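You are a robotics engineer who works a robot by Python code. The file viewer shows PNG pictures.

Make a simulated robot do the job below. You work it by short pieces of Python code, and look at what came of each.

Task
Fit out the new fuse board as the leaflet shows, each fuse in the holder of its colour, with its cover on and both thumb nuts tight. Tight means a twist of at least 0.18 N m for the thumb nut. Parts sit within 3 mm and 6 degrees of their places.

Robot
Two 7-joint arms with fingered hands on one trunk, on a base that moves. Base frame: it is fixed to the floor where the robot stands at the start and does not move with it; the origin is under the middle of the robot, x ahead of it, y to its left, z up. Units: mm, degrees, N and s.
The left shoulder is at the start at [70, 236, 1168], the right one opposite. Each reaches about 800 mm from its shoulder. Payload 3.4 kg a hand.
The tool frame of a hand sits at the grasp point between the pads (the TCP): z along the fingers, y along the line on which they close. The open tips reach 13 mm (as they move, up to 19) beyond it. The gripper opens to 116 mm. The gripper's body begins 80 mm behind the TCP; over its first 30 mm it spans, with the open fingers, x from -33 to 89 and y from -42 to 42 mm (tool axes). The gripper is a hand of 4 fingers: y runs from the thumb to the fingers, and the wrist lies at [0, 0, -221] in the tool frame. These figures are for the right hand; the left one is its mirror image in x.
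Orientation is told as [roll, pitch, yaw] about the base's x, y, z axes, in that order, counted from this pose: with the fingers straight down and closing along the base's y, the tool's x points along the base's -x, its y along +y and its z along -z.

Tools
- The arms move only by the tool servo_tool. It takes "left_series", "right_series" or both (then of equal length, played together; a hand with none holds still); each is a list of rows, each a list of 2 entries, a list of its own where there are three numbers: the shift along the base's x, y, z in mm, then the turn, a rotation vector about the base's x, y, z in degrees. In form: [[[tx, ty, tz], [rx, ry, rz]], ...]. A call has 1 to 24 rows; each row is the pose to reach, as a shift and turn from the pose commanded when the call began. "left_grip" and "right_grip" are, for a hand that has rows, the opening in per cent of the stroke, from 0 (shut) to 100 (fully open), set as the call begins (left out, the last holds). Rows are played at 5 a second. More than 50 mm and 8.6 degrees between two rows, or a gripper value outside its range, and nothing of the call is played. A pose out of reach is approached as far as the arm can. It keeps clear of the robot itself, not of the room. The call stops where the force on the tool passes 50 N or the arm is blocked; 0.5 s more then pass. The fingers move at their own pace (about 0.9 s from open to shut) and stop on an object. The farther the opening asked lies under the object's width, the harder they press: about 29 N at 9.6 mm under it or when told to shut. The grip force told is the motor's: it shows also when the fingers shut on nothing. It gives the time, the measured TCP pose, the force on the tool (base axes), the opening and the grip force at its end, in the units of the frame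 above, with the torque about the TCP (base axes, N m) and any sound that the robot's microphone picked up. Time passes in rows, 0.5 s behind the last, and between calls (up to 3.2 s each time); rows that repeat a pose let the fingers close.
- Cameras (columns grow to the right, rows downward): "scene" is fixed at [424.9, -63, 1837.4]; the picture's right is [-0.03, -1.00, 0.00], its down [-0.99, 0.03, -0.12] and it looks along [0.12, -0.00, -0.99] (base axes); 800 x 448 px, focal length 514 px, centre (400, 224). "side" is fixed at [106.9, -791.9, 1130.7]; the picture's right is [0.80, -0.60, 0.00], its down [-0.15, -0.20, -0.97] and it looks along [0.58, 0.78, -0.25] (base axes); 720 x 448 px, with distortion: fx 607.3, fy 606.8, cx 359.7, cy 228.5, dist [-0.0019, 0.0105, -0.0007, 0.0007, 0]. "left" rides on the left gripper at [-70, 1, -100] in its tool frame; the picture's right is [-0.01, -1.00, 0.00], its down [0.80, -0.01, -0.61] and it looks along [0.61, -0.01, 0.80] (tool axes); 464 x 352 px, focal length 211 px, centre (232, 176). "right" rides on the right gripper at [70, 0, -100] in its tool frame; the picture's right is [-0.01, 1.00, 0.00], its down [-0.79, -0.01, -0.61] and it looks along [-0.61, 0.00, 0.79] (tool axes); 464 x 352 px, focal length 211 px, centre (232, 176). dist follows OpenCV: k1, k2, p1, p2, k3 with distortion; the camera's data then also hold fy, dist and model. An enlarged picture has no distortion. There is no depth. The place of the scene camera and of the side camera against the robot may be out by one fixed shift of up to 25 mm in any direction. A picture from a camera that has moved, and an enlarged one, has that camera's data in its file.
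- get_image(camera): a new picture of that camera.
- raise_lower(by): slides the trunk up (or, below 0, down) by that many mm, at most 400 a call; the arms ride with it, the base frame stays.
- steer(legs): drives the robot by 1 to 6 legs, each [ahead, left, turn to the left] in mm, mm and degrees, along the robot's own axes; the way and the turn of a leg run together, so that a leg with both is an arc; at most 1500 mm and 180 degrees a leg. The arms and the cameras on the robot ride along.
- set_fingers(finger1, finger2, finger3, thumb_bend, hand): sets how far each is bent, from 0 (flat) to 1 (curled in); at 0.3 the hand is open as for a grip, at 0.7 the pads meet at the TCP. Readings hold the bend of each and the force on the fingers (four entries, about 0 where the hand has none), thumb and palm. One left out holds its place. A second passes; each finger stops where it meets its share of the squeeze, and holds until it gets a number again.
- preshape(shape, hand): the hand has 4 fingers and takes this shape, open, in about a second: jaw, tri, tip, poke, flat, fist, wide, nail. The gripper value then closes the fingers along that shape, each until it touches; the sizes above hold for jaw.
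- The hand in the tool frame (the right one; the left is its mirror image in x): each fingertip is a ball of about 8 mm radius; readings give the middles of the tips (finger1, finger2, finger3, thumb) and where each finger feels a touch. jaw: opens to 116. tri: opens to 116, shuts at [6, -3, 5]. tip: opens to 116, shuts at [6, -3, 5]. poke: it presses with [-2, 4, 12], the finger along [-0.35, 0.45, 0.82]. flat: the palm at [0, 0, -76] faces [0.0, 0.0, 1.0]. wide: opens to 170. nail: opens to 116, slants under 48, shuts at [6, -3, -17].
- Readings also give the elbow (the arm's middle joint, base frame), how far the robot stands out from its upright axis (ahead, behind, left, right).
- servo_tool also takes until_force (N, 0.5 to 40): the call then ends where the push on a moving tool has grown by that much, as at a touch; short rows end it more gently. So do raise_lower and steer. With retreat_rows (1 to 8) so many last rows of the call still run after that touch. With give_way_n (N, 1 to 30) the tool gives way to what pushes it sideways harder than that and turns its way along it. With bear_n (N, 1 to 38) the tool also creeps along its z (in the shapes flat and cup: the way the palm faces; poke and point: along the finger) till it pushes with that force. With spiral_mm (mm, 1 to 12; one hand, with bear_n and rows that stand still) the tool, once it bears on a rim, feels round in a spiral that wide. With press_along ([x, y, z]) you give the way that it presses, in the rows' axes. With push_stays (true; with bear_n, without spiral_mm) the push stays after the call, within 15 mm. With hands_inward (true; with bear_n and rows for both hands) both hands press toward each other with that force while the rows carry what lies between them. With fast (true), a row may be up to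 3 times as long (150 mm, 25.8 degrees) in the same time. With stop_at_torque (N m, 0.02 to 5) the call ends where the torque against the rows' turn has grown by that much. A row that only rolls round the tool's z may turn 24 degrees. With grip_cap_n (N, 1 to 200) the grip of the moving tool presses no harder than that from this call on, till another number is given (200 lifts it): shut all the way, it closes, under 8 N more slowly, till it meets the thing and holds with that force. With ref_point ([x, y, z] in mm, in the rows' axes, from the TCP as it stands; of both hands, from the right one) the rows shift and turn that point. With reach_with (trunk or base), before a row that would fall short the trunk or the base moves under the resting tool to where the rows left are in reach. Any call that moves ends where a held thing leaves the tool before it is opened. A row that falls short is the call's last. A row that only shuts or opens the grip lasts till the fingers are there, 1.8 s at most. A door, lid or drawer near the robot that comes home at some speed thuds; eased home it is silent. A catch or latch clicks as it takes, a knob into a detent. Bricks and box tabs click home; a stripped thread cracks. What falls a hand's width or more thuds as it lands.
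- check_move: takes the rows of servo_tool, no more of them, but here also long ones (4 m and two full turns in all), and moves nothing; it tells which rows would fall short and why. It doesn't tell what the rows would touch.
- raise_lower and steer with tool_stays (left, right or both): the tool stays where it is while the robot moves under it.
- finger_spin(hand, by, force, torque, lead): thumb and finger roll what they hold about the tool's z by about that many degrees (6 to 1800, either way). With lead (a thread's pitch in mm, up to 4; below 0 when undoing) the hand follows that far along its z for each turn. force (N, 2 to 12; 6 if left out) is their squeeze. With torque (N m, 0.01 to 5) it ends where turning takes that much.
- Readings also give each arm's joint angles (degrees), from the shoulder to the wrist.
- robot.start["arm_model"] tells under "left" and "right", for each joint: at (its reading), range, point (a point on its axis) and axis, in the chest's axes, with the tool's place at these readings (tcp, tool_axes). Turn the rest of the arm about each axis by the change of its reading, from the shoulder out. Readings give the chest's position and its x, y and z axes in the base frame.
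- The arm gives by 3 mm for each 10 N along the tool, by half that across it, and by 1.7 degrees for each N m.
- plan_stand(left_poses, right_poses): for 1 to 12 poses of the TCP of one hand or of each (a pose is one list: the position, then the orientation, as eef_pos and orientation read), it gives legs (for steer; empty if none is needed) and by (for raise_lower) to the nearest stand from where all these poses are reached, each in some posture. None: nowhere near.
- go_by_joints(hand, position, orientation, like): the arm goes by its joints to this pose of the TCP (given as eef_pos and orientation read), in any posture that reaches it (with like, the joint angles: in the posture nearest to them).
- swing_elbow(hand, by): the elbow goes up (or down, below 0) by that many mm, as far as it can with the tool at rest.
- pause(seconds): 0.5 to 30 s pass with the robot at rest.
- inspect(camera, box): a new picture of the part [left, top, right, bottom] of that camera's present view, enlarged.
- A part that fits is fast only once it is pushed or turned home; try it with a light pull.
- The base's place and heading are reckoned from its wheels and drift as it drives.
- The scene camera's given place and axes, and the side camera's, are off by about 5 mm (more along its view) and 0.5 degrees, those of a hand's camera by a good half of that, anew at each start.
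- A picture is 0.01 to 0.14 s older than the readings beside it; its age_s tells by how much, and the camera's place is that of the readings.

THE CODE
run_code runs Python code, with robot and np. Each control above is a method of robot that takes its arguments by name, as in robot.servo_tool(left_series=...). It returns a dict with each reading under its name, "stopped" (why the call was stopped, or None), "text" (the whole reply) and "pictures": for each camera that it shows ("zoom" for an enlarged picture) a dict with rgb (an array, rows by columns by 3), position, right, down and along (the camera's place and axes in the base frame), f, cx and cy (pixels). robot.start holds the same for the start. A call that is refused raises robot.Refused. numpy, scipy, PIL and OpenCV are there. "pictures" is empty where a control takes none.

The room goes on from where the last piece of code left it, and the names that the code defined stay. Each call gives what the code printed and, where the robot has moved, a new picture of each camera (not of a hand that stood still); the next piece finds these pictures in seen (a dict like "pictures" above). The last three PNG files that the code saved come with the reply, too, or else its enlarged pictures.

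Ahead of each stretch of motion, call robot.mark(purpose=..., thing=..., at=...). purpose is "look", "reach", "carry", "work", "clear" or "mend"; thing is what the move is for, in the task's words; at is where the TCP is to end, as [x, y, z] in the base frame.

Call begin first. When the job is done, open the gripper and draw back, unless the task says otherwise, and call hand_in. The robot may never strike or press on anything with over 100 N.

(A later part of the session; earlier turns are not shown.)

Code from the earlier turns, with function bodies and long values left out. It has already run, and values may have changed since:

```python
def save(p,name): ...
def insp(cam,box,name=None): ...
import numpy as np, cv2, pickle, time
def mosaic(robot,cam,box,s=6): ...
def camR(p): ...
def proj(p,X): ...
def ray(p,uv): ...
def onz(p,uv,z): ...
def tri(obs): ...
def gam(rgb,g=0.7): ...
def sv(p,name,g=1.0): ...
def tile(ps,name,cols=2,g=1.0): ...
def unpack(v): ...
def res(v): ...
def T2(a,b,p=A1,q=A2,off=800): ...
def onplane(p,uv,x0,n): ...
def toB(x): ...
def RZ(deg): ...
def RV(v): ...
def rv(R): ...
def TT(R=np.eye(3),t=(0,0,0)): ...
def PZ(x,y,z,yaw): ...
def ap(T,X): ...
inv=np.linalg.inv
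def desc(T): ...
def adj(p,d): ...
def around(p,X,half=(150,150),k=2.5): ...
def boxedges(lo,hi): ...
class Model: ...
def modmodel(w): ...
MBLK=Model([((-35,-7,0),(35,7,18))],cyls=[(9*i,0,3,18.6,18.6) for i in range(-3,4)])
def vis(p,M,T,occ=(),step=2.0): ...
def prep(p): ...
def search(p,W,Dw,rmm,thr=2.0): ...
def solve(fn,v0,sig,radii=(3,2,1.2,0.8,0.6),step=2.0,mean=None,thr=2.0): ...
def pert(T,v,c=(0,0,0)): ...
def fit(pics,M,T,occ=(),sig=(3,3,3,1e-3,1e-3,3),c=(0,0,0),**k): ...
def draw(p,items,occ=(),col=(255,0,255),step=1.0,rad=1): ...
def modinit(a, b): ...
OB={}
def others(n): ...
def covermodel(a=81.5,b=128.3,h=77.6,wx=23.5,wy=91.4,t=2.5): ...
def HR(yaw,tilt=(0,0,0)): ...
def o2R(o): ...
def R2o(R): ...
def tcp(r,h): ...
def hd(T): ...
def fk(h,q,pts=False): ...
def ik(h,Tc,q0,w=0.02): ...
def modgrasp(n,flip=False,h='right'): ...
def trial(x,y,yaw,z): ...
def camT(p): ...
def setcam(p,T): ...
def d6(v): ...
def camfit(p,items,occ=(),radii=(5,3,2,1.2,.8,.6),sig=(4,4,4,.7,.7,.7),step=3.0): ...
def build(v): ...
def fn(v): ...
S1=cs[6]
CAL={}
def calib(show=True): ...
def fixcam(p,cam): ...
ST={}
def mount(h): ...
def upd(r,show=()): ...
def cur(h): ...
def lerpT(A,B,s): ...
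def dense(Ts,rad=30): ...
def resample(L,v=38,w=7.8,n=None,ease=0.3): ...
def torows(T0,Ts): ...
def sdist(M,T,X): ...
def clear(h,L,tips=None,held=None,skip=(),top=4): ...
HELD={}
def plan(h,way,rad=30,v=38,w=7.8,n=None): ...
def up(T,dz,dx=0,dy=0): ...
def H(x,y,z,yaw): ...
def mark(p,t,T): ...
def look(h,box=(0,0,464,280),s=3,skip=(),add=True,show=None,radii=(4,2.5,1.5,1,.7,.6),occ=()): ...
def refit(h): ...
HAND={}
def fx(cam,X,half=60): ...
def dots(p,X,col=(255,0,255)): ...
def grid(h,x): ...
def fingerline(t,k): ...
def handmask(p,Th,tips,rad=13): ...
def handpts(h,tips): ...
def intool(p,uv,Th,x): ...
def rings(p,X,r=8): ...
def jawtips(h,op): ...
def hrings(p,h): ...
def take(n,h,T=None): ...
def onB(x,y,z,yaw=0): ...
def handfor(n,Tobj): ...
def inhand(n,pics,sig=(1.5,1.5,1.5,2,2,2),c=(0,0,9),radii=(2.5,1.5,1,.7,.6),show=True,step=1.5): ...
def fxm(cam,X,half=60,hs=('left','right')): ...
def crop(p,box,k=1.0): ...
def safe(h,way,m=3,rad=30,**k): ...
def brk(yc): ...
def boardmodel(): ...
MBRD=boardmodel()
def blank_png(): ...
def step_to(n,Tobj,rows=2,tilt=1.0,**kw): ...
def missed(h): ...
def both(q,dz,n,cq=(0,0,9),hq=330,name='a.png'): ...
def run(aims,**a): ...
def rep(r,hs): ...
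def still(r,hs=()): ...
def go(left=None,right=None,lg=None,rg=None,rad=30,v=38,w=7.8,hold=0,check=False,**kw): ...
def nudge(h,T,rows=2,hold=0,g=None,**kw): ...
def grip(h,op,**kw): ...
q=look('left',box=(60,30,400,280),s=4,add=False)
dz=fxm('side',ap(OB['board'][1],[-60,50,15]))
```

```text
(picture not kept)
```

```python
def put(n,T): OB[n][1]=T; HELD.pop(n); HAND.pop(n)
ST['left_fit']=up(camT(q)@inv(CAL['left'])@inv(mount('left')),0.8)
put('gblk',onB(-60.1,49.8,0.2,90))
calib(); refit('right')
def pinchpose(h,Tobj,z,yaw,x=19,off=(0,0),tilt=(0,0,0)):
    R=HR(yaw,tilt); sx=1 if h=='right' else -1
    return TT(R,ap(Tobj,[off[0],off[1],z])-R@[sx*x,0,4.7])
Gb2=pinchpose('left',OB['blue2'][1],60,desc(OB['blue2'][1])[5]-90)
Gb=pinchpose('right',OB['bblk'][1],13,desc(OB['bblk'][1])[5]-90); print(hd(Gb2),hd(Gb))
T0=cur('left'); wl=[up(T0,105),up(Gb2,85)]; wr=[up(Gb,85)]
safe('left',wl,tips=jawtips('left',26),skip=['mat','gblk','board']); safe('left',wl,m=0.5,tips=jawtips('left',26),skip=['mat','gblk']); safe('right',wr,tips=jawtips('right',82))
print(go(left=wl,right=wr,check=True))
mark('clear','green terminal block',wl[-1])
r=grip('left',28)
r=go(left=wl,right=wr,rg=82)
mark('reach','blue terminal block',Gb)
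r=still(robot.set_fingers(hand='right',finger2=1.0,finger3=1.0),['right']); print(r['right_fingertips'],r['right_bend'])
a=fx('side',cur('right')[:3,3]+[0,0,30],60); sv(a,'a.png',.7)
```

```text
EL [-1.8   1.51 -6.17  0.16 -0.06  0.12] [0.26 0.23 0.2 ] 
ER [ 1.35  0.02 -2.64  0.04 -0.03  0.36] [0.26 0.26 0.2 ] 
W [-0.8  -0.8  -3.75 -0.05 -0.01  0.32 -0.39 -0.73 -0.24] [0.35 0.38 0.22]
   left [729.9 145.1 996.2   4.9] [-0.26 -0.31 -0.3   0.01  0.02 -0.01]
   right [ 602.6 -213.9 1006.     4.8] [-1.68 -0.19  0.41  0.04 -0.04 -0.07]
   left [754.3 129.7 821.4  19.9] [-0.26  0.93  0.47  0.12  0.05 -0.01]
   right [ 727.9 -131.1  904.    60.5] [-0.07 -0.12 -0.36 -0.08 -0.    0.07]
   left [754.1 134.5 776.8  19.9] [ 1.24  0.59  0.47 -0.29  0.15  0.01]
   left [752.8 131.1 779.5  19.4] [ 0.38  0.28 -0.55 -0.2  -0.03  0.09]
   left [508.9  40.4 814.2  95.1] [-0.55 -0.17 -0.07  0.21  0.08 -0.06]
   left [505.8  39.  809.1  94.7] [ 1.74 -0.88 -0.58  0.05  0.05  0.01]
[471.79 273.18 822.88   0.     0.    55.65] [784.15  12.65 775.6    0.     0.     9.32]
clear [(62.4, 'blue2', 'f1', 0.98), (66.2, 'cover', 'f4', 0.78), (124.1, 'green', 'f3', 0.0), (146.1, 'capB', 'f4', 0.0)]
clear [(4.8, 'board', 'f4', 0.0), (62.4, 'blue2', 'f1', 0.98), (66.2, 'cover', 'f4', 0.78), (124.1, 'green', 'f3', 0.0)]
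clear [(33.0, 'green', 'f1', 0.62), (38.3, 'orange', 'f4', 0.54), (44.3, 'board', 'f1', 0.0), (45.6, 'blue1', 'f4', 0.38)]
left hand would fall short: row 11 (row 11: joint 4 at its end (1 is at the shoulder); short by 11.0 mm and 2.0 degrees; the last pose is in reach with the trunk moved by -50.0 mm; with reach_with the robot looks for a place from which the rows are in reach)
left t 23.5 W [503.39  36.57 799.15   1.33   0.03  94.75] rd [503.68  36.25 800.7 ] F [-0.58, 0.21, -0.78] M [-0.02, 0.0, -0.02] open 28.3 ff [0.0, 0.0, 0.0, 0.1, 0.1, 0.0] q [63.0, 21.0, -85.0, 117.0, -114.0, 96.0, 94.0]
!! reading differs from aim [  3.98 -19.57  -0.77]
!! reading differs from aim [ 0.66 -4.26  2.07]
left t 26.8 W [473.54 252.68 908.36   0.43   0.21  58.83] rd [475.78 253.61 907.1 ] F [0.4, 0.3, 0.0] M [-0.04, 0.04, 0.0] open 28.5 ff [0.0, 0.0, 0.1, 0.1, 0.1, 0.0] q [77.0, 75.0, -74.0, 144.0, -89.0, 95.0, 33.0]
right t 26.8 W [785.53   8.25 861.15   0.03   0.23  11.09] rd [784.81   8.38 862.67] F [-0.5, 0.5, 0.6] M [-0.01, -0.02, -0.03] open 81.0 ff [0.1, 0.0, 0.1, 0.1, 0.0, 0.0] q [79.0, 4.0, -72.0, 47.0, -110.0, 94.0, 124.0]
   >> left hand out of reach, approached as far as the arm can: row 10 (row 10: joint 4 at its end (1 is at the shoulder); short by 9.0 mm and 1.0 degrees)
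right t 28.1 W [785.52   8.25 861.14   0.02   0.24  11.1 ] rd [784.81   8.38 862.67] F [-0.11, -0.03, -0.15] M [0.0, -0.02, 0.02] open 83.2 ff [0.0, 0.0, 0.0, 0.0, 0.0, 0.1] q [79.0, 4.0, -72.0, 47.0, -110.0, 94.0, 124.0]
[[18.6, 49.0, 4.7], [-18.8, 6.4, -1.9], [-19.2, -6.2, -2.4], [19.0, -48.5, 3.4]] [0.42, 0.73, 0.73, 0.43]
at 28 s; pictures: scene, right, left, side, a.png
```

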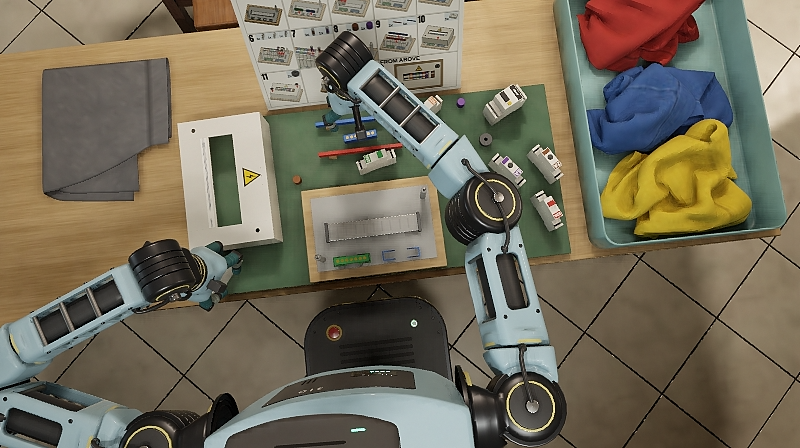

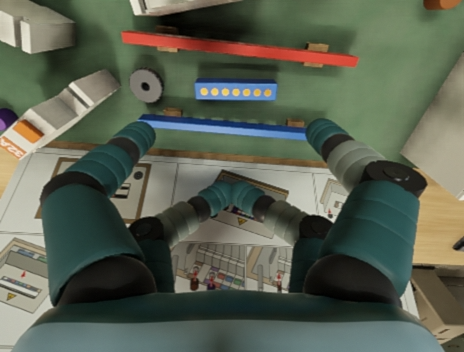

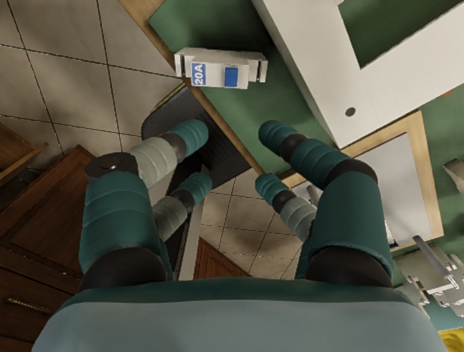

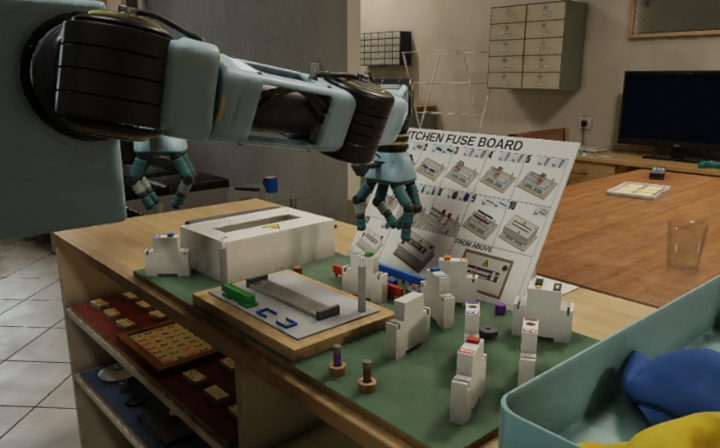

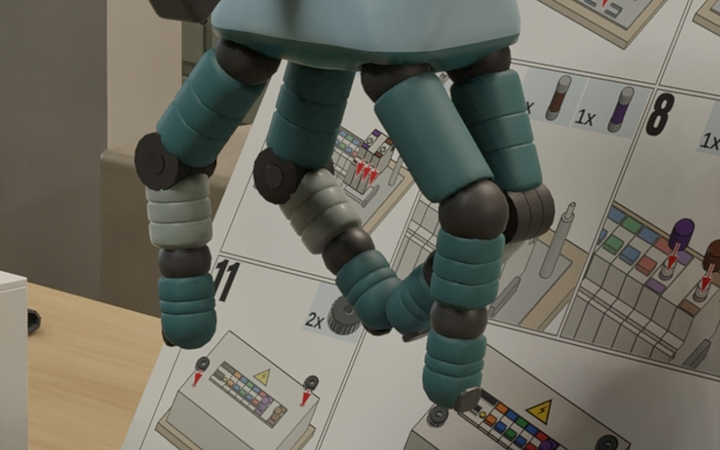

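```python
def chk(**k):
    t=go(check=True,**k); print(t); assert t.startswith('every row is in reach')
q=look('right'); 
r=still(robot.preshape(shape='nail',hand='right'))
r=nudge('right',up(Gb,85),2,hold=3,g=0); print(r['right_fingertips'],r['right_bend'])
r=still(robot.set_fingers(hand='right',finger1=0.43,thumb_bend=0.43),['right']); print(r['right_fingertips'],r['right_bend'])
a=fx('side',cur('right')[:3,3]+[0,0,30],60); sv(hrings(a,'right'),'a.png',.7)
```

```text
look right fit-pred [-0.25  0.47  0.54] [0.08 0.04 0.05] sd [0.19 0.23 0.11 0.07 0.04 0.02] (808, 970)
right t 30.7 W [784.15  12.65 860.6    0.     0.     9.32] rd [783.41  12.08 862.87] F [0.09, 0.27, -0.01] M [0.02, -0.02, -0.01] open 77.6 ff [0.0, 0.0, 0.0, 0.1, 0.0, 0.1] q [78.0, 4.0, -72.0, 48.0, -110.0, 94.0, 127.0]
[[19.0, 46.9, 4.0], [-18.9, 48.2, 4.8], [-20.4, -47.4, 4.5], [18.3, -45.7, 5.3]] [0.43, 0.42, 0.42, 0.44]
right t 31.8 W [784.15  12.65 860.6    0.     0.     9.32] rd [783.41  12.08 862.87] F [-0.12, -0.05, 0.2] M [-0.04, 0.0, 0.02] open 78.9 ff [0.0, 0.1, 0.1, 0.0, 0.1, 0.0] q [78.0, 4.0, -72.0, 48.0, -110.0, 94.0, 127.0]
[[18.8, 46.9, 5.1], [-18.8, 42.2, 1.7], [-18.7, -42.0, 0.9], [19.1, -47.2, 3.1]] [0.43, 0.47, 0.47, 0.44]
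at 32 s; pictures: scene, right, side, a.png
```

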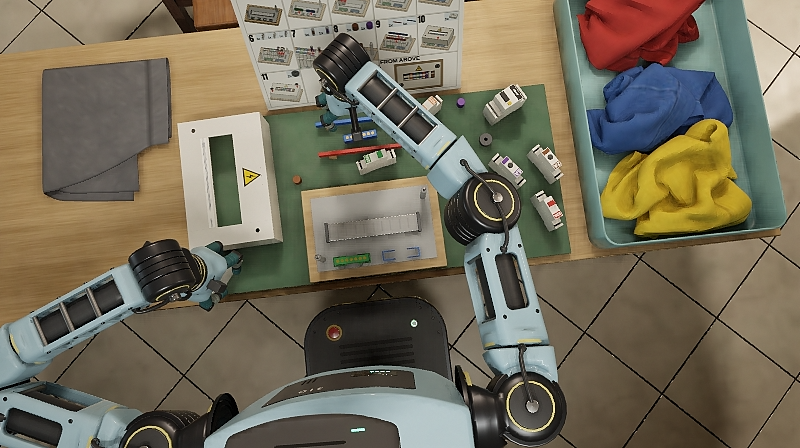

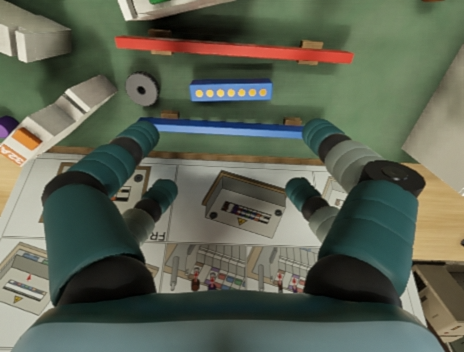

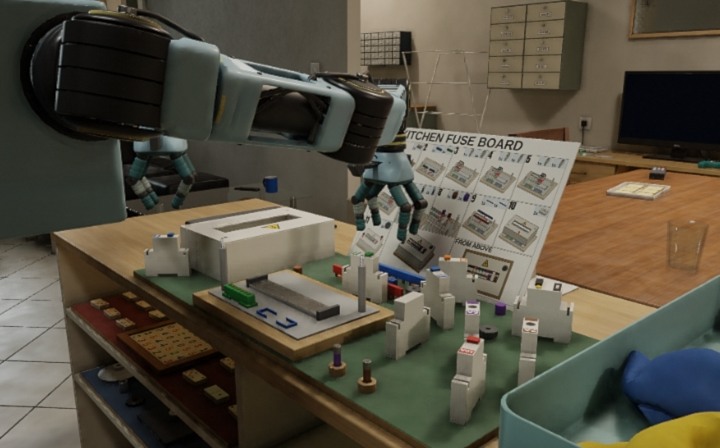

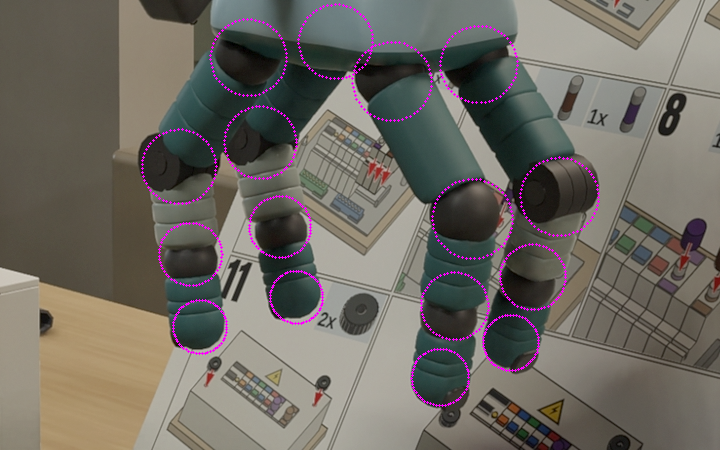

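```python
r=still(robot.set_fingers(hand='right',finger2=0.7,finger3=0.7),['right']); print(r['right_fingertips'],r['right_bend'])
a=fx('side',cur('right')[:3,3]+[0,0,30],60); sv(hrings(a,'right'),'a.png',.7)
```

```text
right t 33.1 W [784.15  12.65 860.6    0.     0.     9.32] rd [783.41  12.08 862.87] F [-0.1, 0.13, -0.2] M [0.02, -0.04, -0.03] open 78.9 ff [0.1, 0.0, 0.0, 0.1, 0.0, 0.0] q [78.0, 4.0, -72.0, 48.0, -110.0, 94.0, 127.0]
[[18.8, 46.9, 5.1], [-18.5, 12.7, 6.2], [-19.1, -12.6, 6.2], [19.1, -47.2, 3.1]] [0.43, 0.66, 0.66, 0.44]
at 33 s; pictures: scene, side, a.png
```

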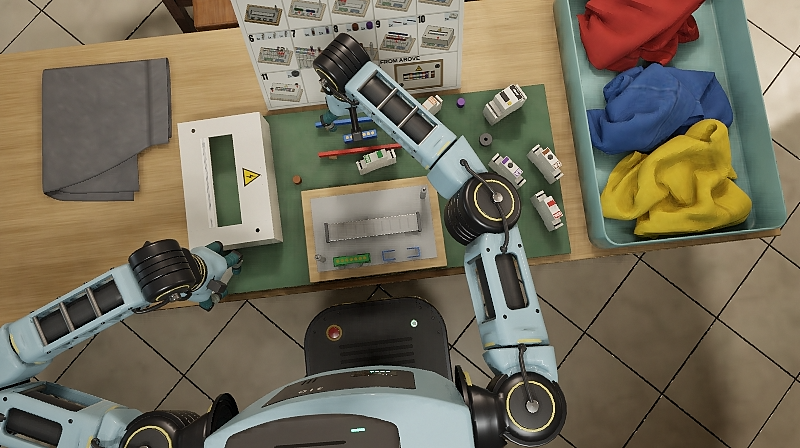

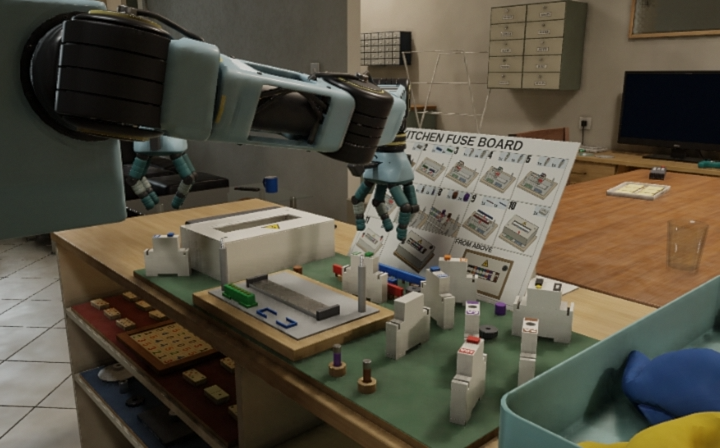

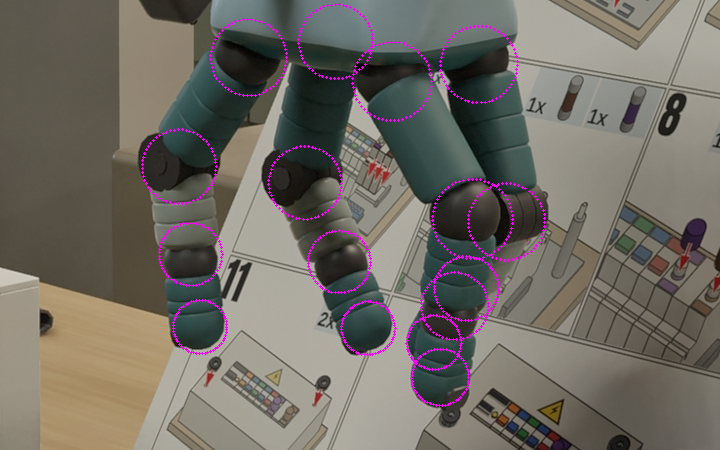

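```python
r=grip('right',0); print(r['right_shape'],r['right_fingertips'],r['right_bend'])
if min(t[2] for t in r['right_fingertips'][1:3])>-14 or max(t[2] for t in r['right_fingertips'][1:3])>-14:
    r=still(robot.pause(seconds=1.0),['right']); print(r['right_fingertips'],r['right_bend'])
a=fx('side',cur('right')[:3,3]+[0,0,30],60); sv(hrings(a,'right'),'a.png',.7)
```

```text
right t 33.9 W [784.15  12.65 860.6    0.     0.     9.32] rd [783.41  12.08 862.97] F [-0.05, -0.41, 0.2] M [-0.01, -0.01, -0.03] open 57.1 ff [0.0, 0.0, 0.1, 0.1, 0.1, 0.0] q [78.0, 4.0, -72.0, 48.0, -110.0, 94.0, 127.0]
nail [[19.3, 35.3, -6.4], [-20.0, 35.0, -8.0], [-18.6, -35.8, -7.7], [19.2, -35.8, -9.2]] [0.51, 0.52, 0.52, 0.48]
right t 35.0 W [784.15  12.65 860.6    0.     0.     9.32] rd [783.41  12.08 862.87] F [-0.06, -0.17, -0.14] M [-0.03, 0.01, 0.01] open 25.1 ff [0.0, 0.0, 0.0, 0.0, 0.0, 0.0] q [78.0, 4.0, -72.0, 48.0, -110.0, 94.0, 127.0]
[[18.9, 23.5, -16.6], [-19.8, 22.5, -16.6], [-19.2, -22.0, -17.3], [19.4, -18.9, -17.2]] [0.63, 0.64, 0.64, 0.48]
at 35 s; pictures: scene, right, side, a.png
```

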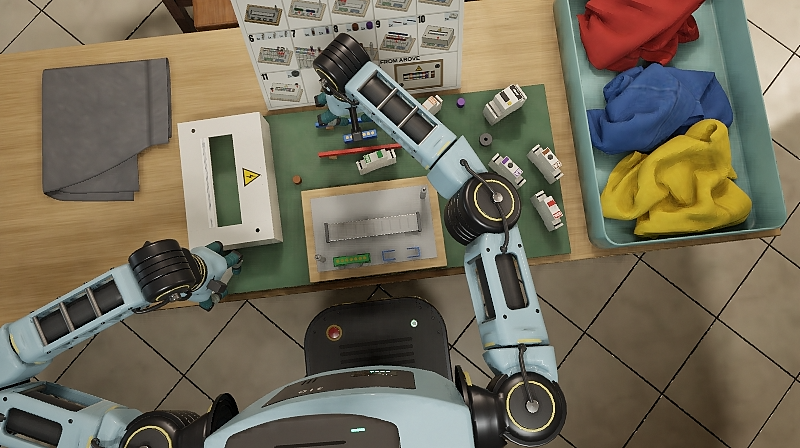

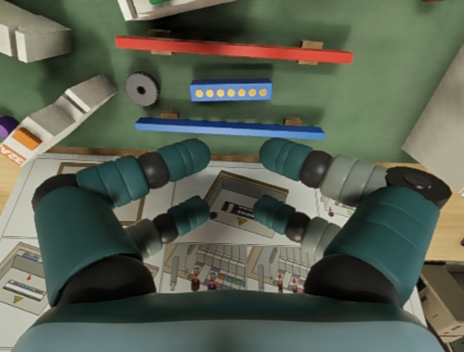

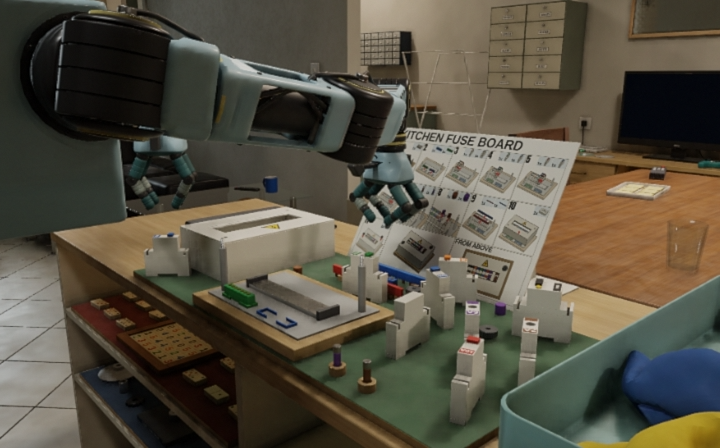

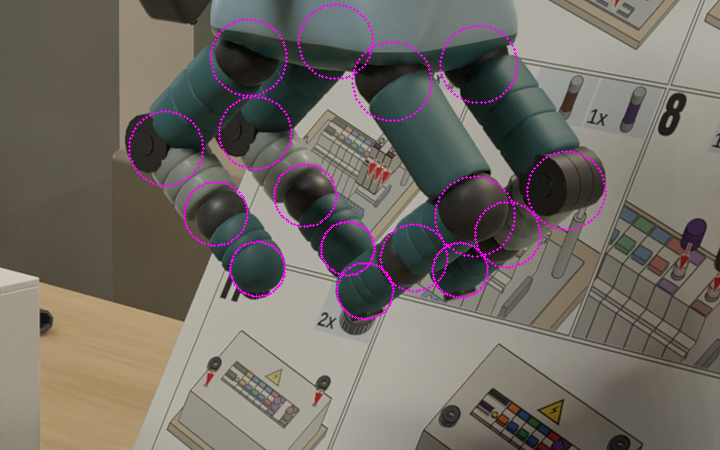

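```python
r=still(robot.set_fingers(hand='right',finger1=0.42,thumb_bend=0.42),['right']); print(r['right_fingertips'],r['right_bend'])
q=look('right',show='b.png')
T,sd,info=fit([q,S1],MBLK,OB['bblk'][1],others('bblk'),sig=(2,2,.1,.001,.001,2),c=(0,0,9),step=1.5); print(desc(T),desc(OB['bblk'][1]),sd,info)
for tl in (0,3,5):
    Gb=pinchpose('right',OB['bblk'][1],13,desc(OB['bblk'][1])[5]-90,tilt=RZ(9.3)@[0,-tl,0])
    print(tl,clear('right',plan('right',[up(Gb,30),Gb])[1],top=6))
a=fx('side',cur('right')[:3,3]+[0,0,30],60); sv(hrings(a,'right'),'a.png',.7)
```

```text
right t 37.1 W [784.15  12.65 860.6    0.     0.     9.32] rd [783.41  12.08 862.87] F [-0.14, 0.02, 0.09] M [0.04, 0.02, 0.0] open 64.2 ff [0.0, 0.0, 0.1, 0.0, 0.1, 0.0] q [78.0, 4.0, -72.0, 48.0, -110.0, 94.0, 127.0]
[[19.2, 31.0, -1.1], [-19.0, 9.2, -16.2], [-19.0, -7.7, -16.8], [19.2, -48.4, 4.2]] [0.55, 0.75, 0.75, 0.43]
look right fit-pred [0.61 0.21 0.43] [-0.    0.08 -0.02] sd [0.19 0.23 0.1  0.07 0.04 0.02] (797, 937)
[765.46   9.63 757.88  -0.     0.    99.38] [765.4    9.57 757.9   -0.     0.    99.32] [0.05 0.05 0.1  0.   0.   0.11] [(236, 299, 0.1), (260, 310, 0.11)]
0 [(-7.2, 'bblk', 'f1', np.float64(1.0)), (2.0, 'bbar', 'f2', np.float64(1.0)), (5.4, 'mat', 'f4', np.float64(1.0)), (8.2, 'nutL', 'f4', np.float64(1.0)), (17.1, 'rbar', 'f1', np.float64(1.0)), (22.7, 'green', 'body', np.float64(1.0))]
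3 [(-7.2, 'bblk', 'f1', np.float64(1.0)), (4.0, 'bbar', 'f2', np.float64(1.0)), (5.4, 'mat', 'f4', np.float64(1.0)), (8.2, 'nutL', 'f4', np.float64(1.0)), (16.4, 'rbar', 'f1', np.float64(1.0)), (18.9, 'green', 'body', np.float64(1.0))]
5 [(-7.2, 'bblk', 'f1', np.float64(1.0)), (5.3, 'bbar', 'f2', np.float64(1.0)), (5.4, 'mat', 'f4', np.float64(1.0)), (8.2, 'nutL', 'f4', np.float64(1.0)), (15.8, 'rbar', 'f1', np.float64(1.0)), (16.3, 'green', 'body', np.float64(1.0))]
at 37 s; pictures: scene, right, side, b.png, a.png
```

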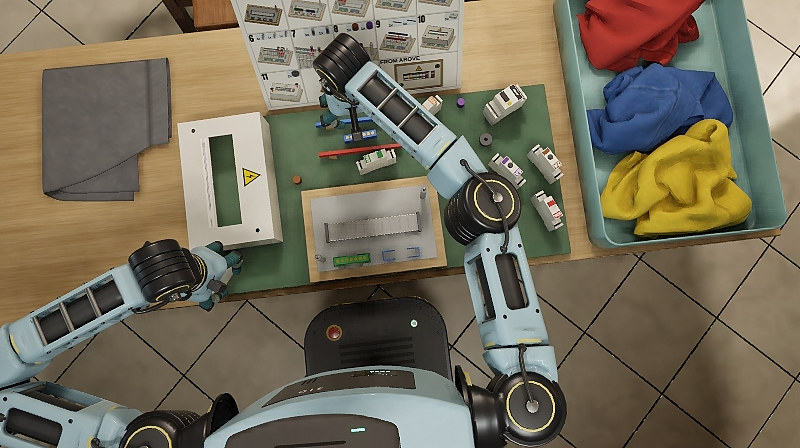

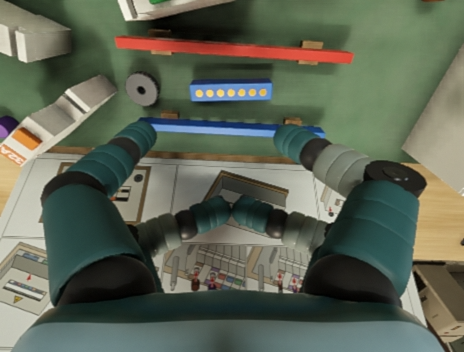

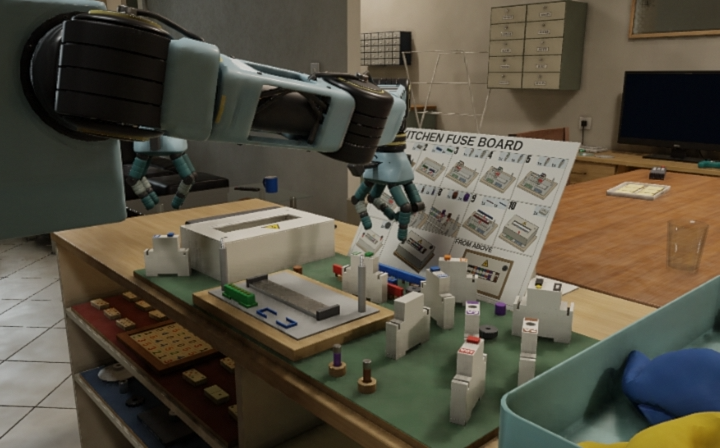

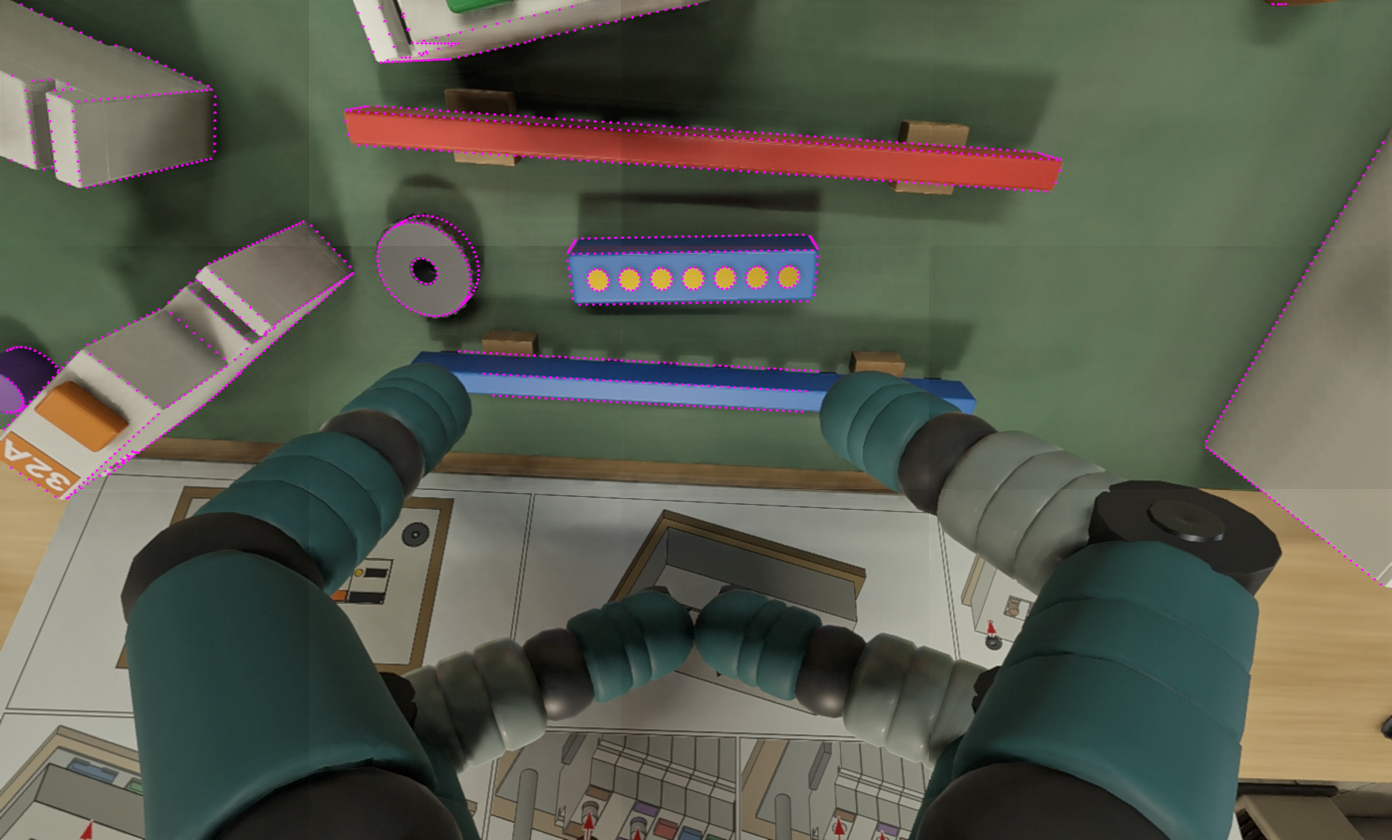

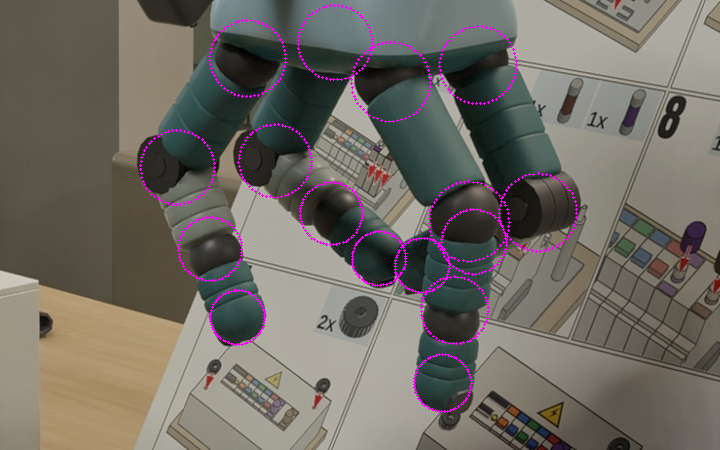

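```python
r=still(robot.set_fingers(hand='right',finger1=0.42),['right']); print(r['right_fingertips'],r['right_bend'])
Gb=pinchpose('right',OB['bblk'][1],13,desc(OB['bblk'][1])[5]-90,tilt=RZ(9.3)@[0,-3,0])
way=[up(Gb,40),Gb]
safe('right',way,m=2.5); chk(right=way)
r=go(right=way,v=22)
q=look('right',show='a.png'); missed('right')
print(ap(inv(OB['bblk'][1])@cur('right'),ST['right_tips']))
```

```text
right t 38.2 W [783.8   12.41 861.25  -0.09   0.     9.19] rd [783.41  12.08 862.87] F [-0.03, 0.02, 0.06] M [0.02, 0.01, 0.01] open 81.0 ff [0.1, 0.0, 0.0, 0.1, 0.1, 0.1] q [78.0, 4.0, -72.0, 48.0, -110.0, 94.0, 127.0]
[[19.2, 47.5, 4.3], [-19.0, 9.2, -16.2], [-19.0, -7.7, -16.8], [19.2, -48.4, 4.2]] [0.43, 0.75, 0.75, 0.43]
clear [(4.0, 'bbar', 'f2', 1.0), (4.5, 'bblk', 'f1', 0.85), (5.3, 'mat', 'f1', 1.0), (8.2, 'nutL', 'f4', 1.0)]
every row is in reach
right t 39.9 W [783.88  12.6  776.59  -0.    -3.     9.32] rd [781.42  11.4  775.37] F [-0.4, 0.6, -0.4] M [0.02, -0.01, -0.03] open 82.3 ff [0.0, 0.0, 0.0, 0.0, 0.1, 0.1] q [70.0, 5.0, -76.0, 48.0, -114.0, 83.0, 128.0]
look right fit-pred [ 1.02  0.25 -1.43] [0.32 0.25 0.13] sd [0.3  0.27 0.14 0.12 0.12 0.07] (473, 590)
  miss [-3.09 -0.83 -1.85] [ 0.36  0.2  -0.06]
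[[ 48.73   2.39  12.36]
 [  8.74 -33.72  34.02]
 [ -8.16 -33.67  34.51]
 [-48.67   3.48  11.36]]
at 40 s; pictures: scene, right, side, a.png
```

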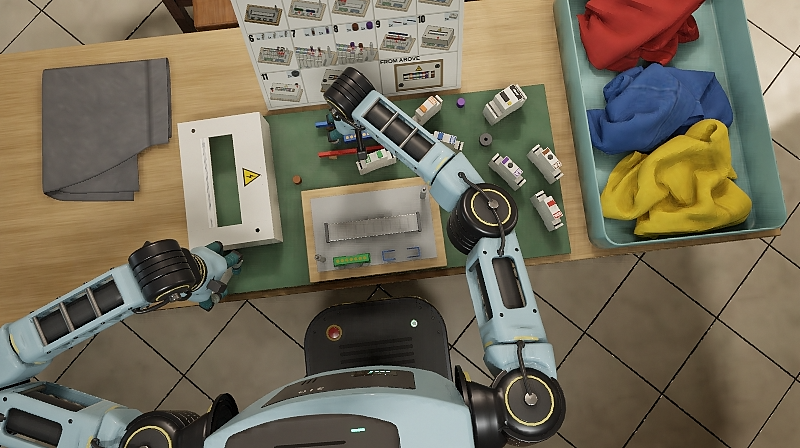

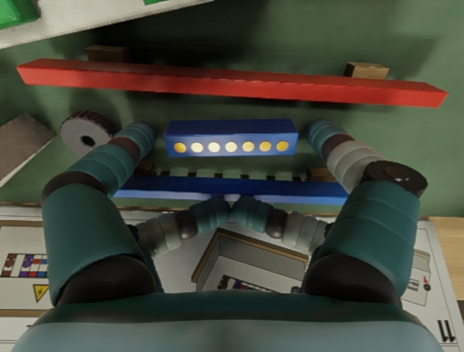

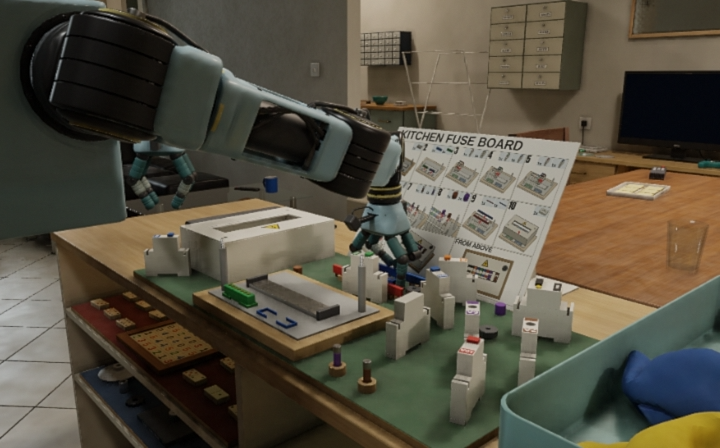

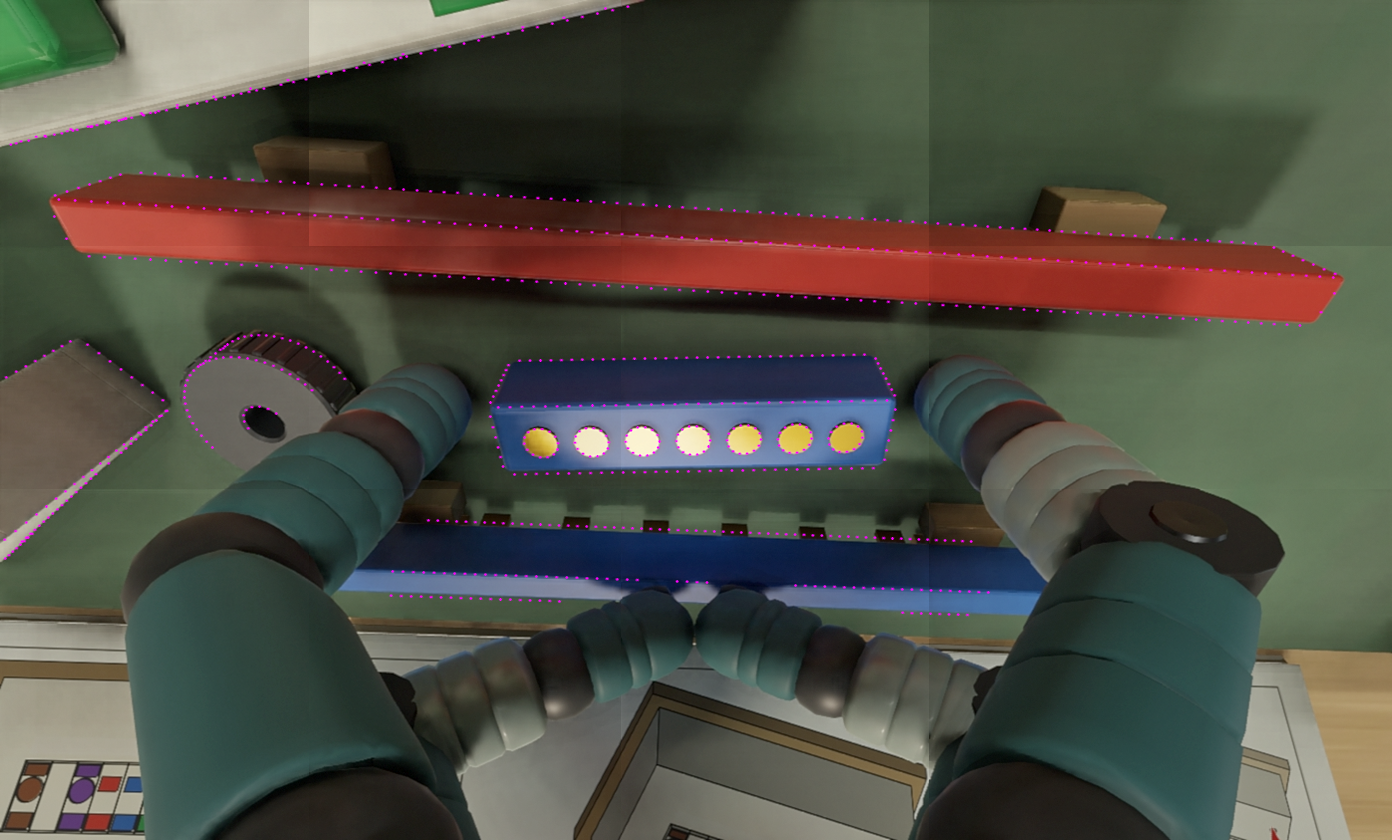

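```python
r=nudge('right',Gb,2)
q=look('right'); missed('right')
tp=ap(inv(OB['bblk'][1])@cur('right'),ST['right_tips']); print(tp)
assert abs(tp[0,1]+tp[3,1])/2<1.2
r=still(robot.set_fingers(hand='right',finger1=0.6,thumb_bend=0.6),['right']); print(r['right_fingertips'],r['right_bend'],r.get('right_touch'),r['right_gripper_force'])
q=look('right',skip=['bblk'],add=False)
take('bblk','right'); T=inhand('bblk',[q]); sv(draw(crop(q,[300,200,1100,700],1.5),[tuple(OB['bblk'])]),'a.png',.8)
```

```text
right t 40.7 W [783.88  12.6  776.59  -0.    -3.     9.32] rd [783.72  10.3  777.17] F [0.0, 0.3, 0.2] M [-0.01, -0.02, -0.01] open 82.3 ff [0.0, 0.1, 0.0, 0.0, 0.0, 0.1] q [71.0, 4.0, -76.0, 47.0, -115.0, 83.0, 128.0]
look right fit-pred [-0.57  0.83  0.38] [0.3  0.55 0.15] sd [0.32 0.33 0.14 0.15 0.12 0.07] (481, 609)
  miss [ 0.94 -1.26  1.42] [-0.15  0.07 -0.04]
[[ 47.6   -1.51  15.17]
 [  7.84 -37.62  37.23]
 [ -9.06 -37.57  37.87]
 [-49.8   -0.46  15.06]]
right t 41.8 W [784.83  11.34 778.01  -0.14  -2.91   9.29] rd [783.82  10.7  777.27] F [0.1, -0.31, 0.14] M [-0.02, -0.02, 0.02] open 64.9 ff [19.3, 0.0, 0.0, 0.1, 19.3, 0.1] q [71.0, 4.0, -76.0, 47.0, -115.0, 83.0, 128.0]
[[19.2, 60.0, 2.1], [-19.0, 9.2, -16.2], [-19.0, -7.7, -16.8], [19.4, -19.5, 3.7]] [0.34, 0.75, 0.75, 0.61] [[18.3, 54.8, 0.6], None, None, [19.2, -14.8, 3.6]] 19.5
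look right fit-pred [-0.58  0.61  0.59] [0.4  0.65 0.21] sd [0.56 0.4  0.19 0.17 0.16 0.08] (356, 448)
inhand bblk moved [0.25 0.89 1.38] [-0.09  0.02  0.5 ] sd [0.35 0.3  0.78 1.42 0.57 0.76] [(151, 218, 0.1)] 
  on board [198.78   6.46 -22.06   0.04   0.09  94.8 ]
at 42 s; pictures: scene, right, side, a.png
```

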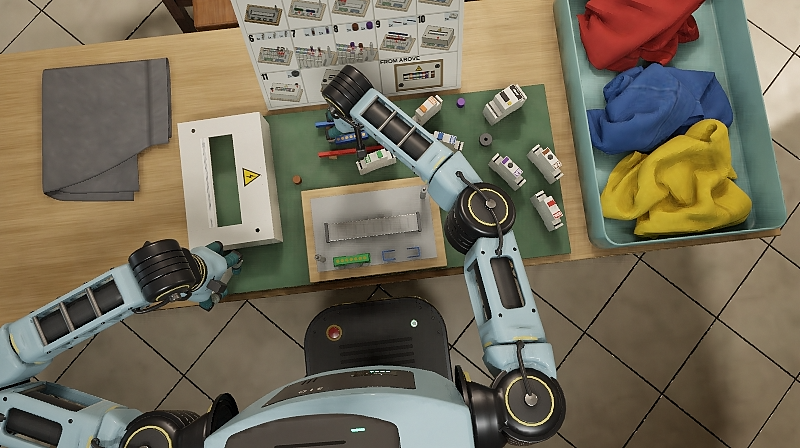

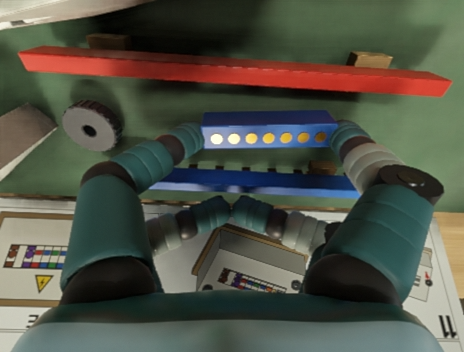

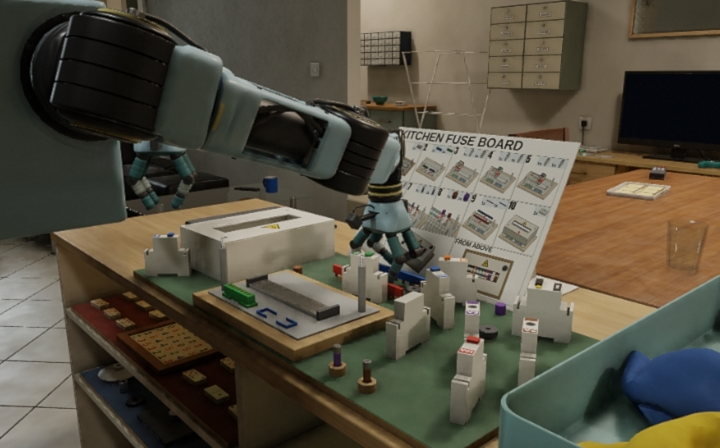

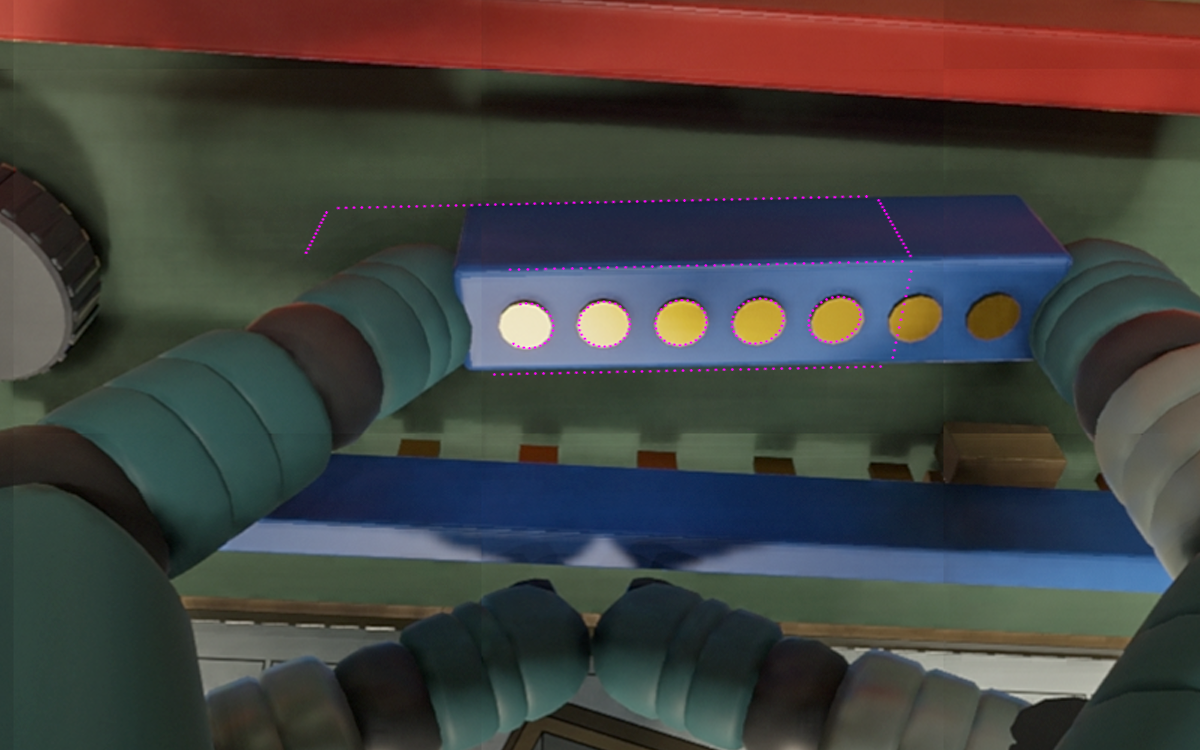

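```python
HELD['bblk']=HELD['bblk']@TT(t=(18,0,0)); T=inhand('bblk',[q],sig=(1.5,1.5,.5,1,2,2)); print(desc(HELD['bblk']))
Pb=handfor('bblk',onB(-60.1,-50.1,11,90)); print(hd(Pb))
T0=cur('right'); way=[up(T0,105),up(Pb,80),Pb]
safe('right',way,held='bblk',skip=['mat','bbar'],m=4); chk(right=way)
mark('carry','blue terminal block',handfor('bblk',onB(-60.1,-50.1,0,90)))
r=go(right=way,v=32)
q=look('right',box=(60,30,400,280),s=4); missed('right'); dz=fxm('side',ap(OB['board'][1],[-60,-50,15]))
T=inhand('bblk',[q,dz],sig=(1.5,1.5,1.5,2,5,2)); both(q,dz,'bblk')
```

```text
inhand bblk moved [-0.12 -0.    0.31] [-0.13 -0.27 -0.09] sd [0.17 0.16 0.37 0.62 0.44 0.34] [(206, 242, 0.09)] 
  on board [197.19  24.38 -21.78  -0.2    0.26  94.71]
[  20.32   20.04   17.72 -177.32   -0.2    89.63]
[533.74 -87.01 810.91   0.22  -2.68   4.64]
clear [(5.8, 'board', 'held', 1.0), (15.5, 'rbar', 'f1', 0.0), (18.4, 'gblk', 'f1', 1.0), (20.8, 'green', 'body', 0.0)]
every row is in reach
right t 46.4 W [533.74 -87.01 810.91   0.22  -2.68   4.64] rd [533.64 -85.7  810.41] F [0.4, 0.0, 0.0] M [0.01, -0.01, 0.01] open 64.8 ff [19.6, 0.0, 0.0, 0.0, 19.5, 0.1] q [51.0, 45.0, -70.0, 132.0, -120.0, 100.0, 170.0]
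look right fit-pred [-0.76 -0.27  0.31] [ 0.1   0.02 -0.19] sd [0.3  0.16 0.11 0.05 0.09 0.05] (577, 641)
  miss [-1.38  3.45  0.11] [-0.36 -0.55 -0.31]
inhand bblk moved [-0.    1.82  0.54] [-0.94 -0.33 -0.21] sd [0.08 0.1  0.11 0.26 0.37 0.21] [(204, 245, 0.09), (174, 237, 0.19)] 
  on board [-60.7  -44.91  11.34  -0.77   1.37  89.48]
at 46 s; pictures: scene, right, side, a.png
```

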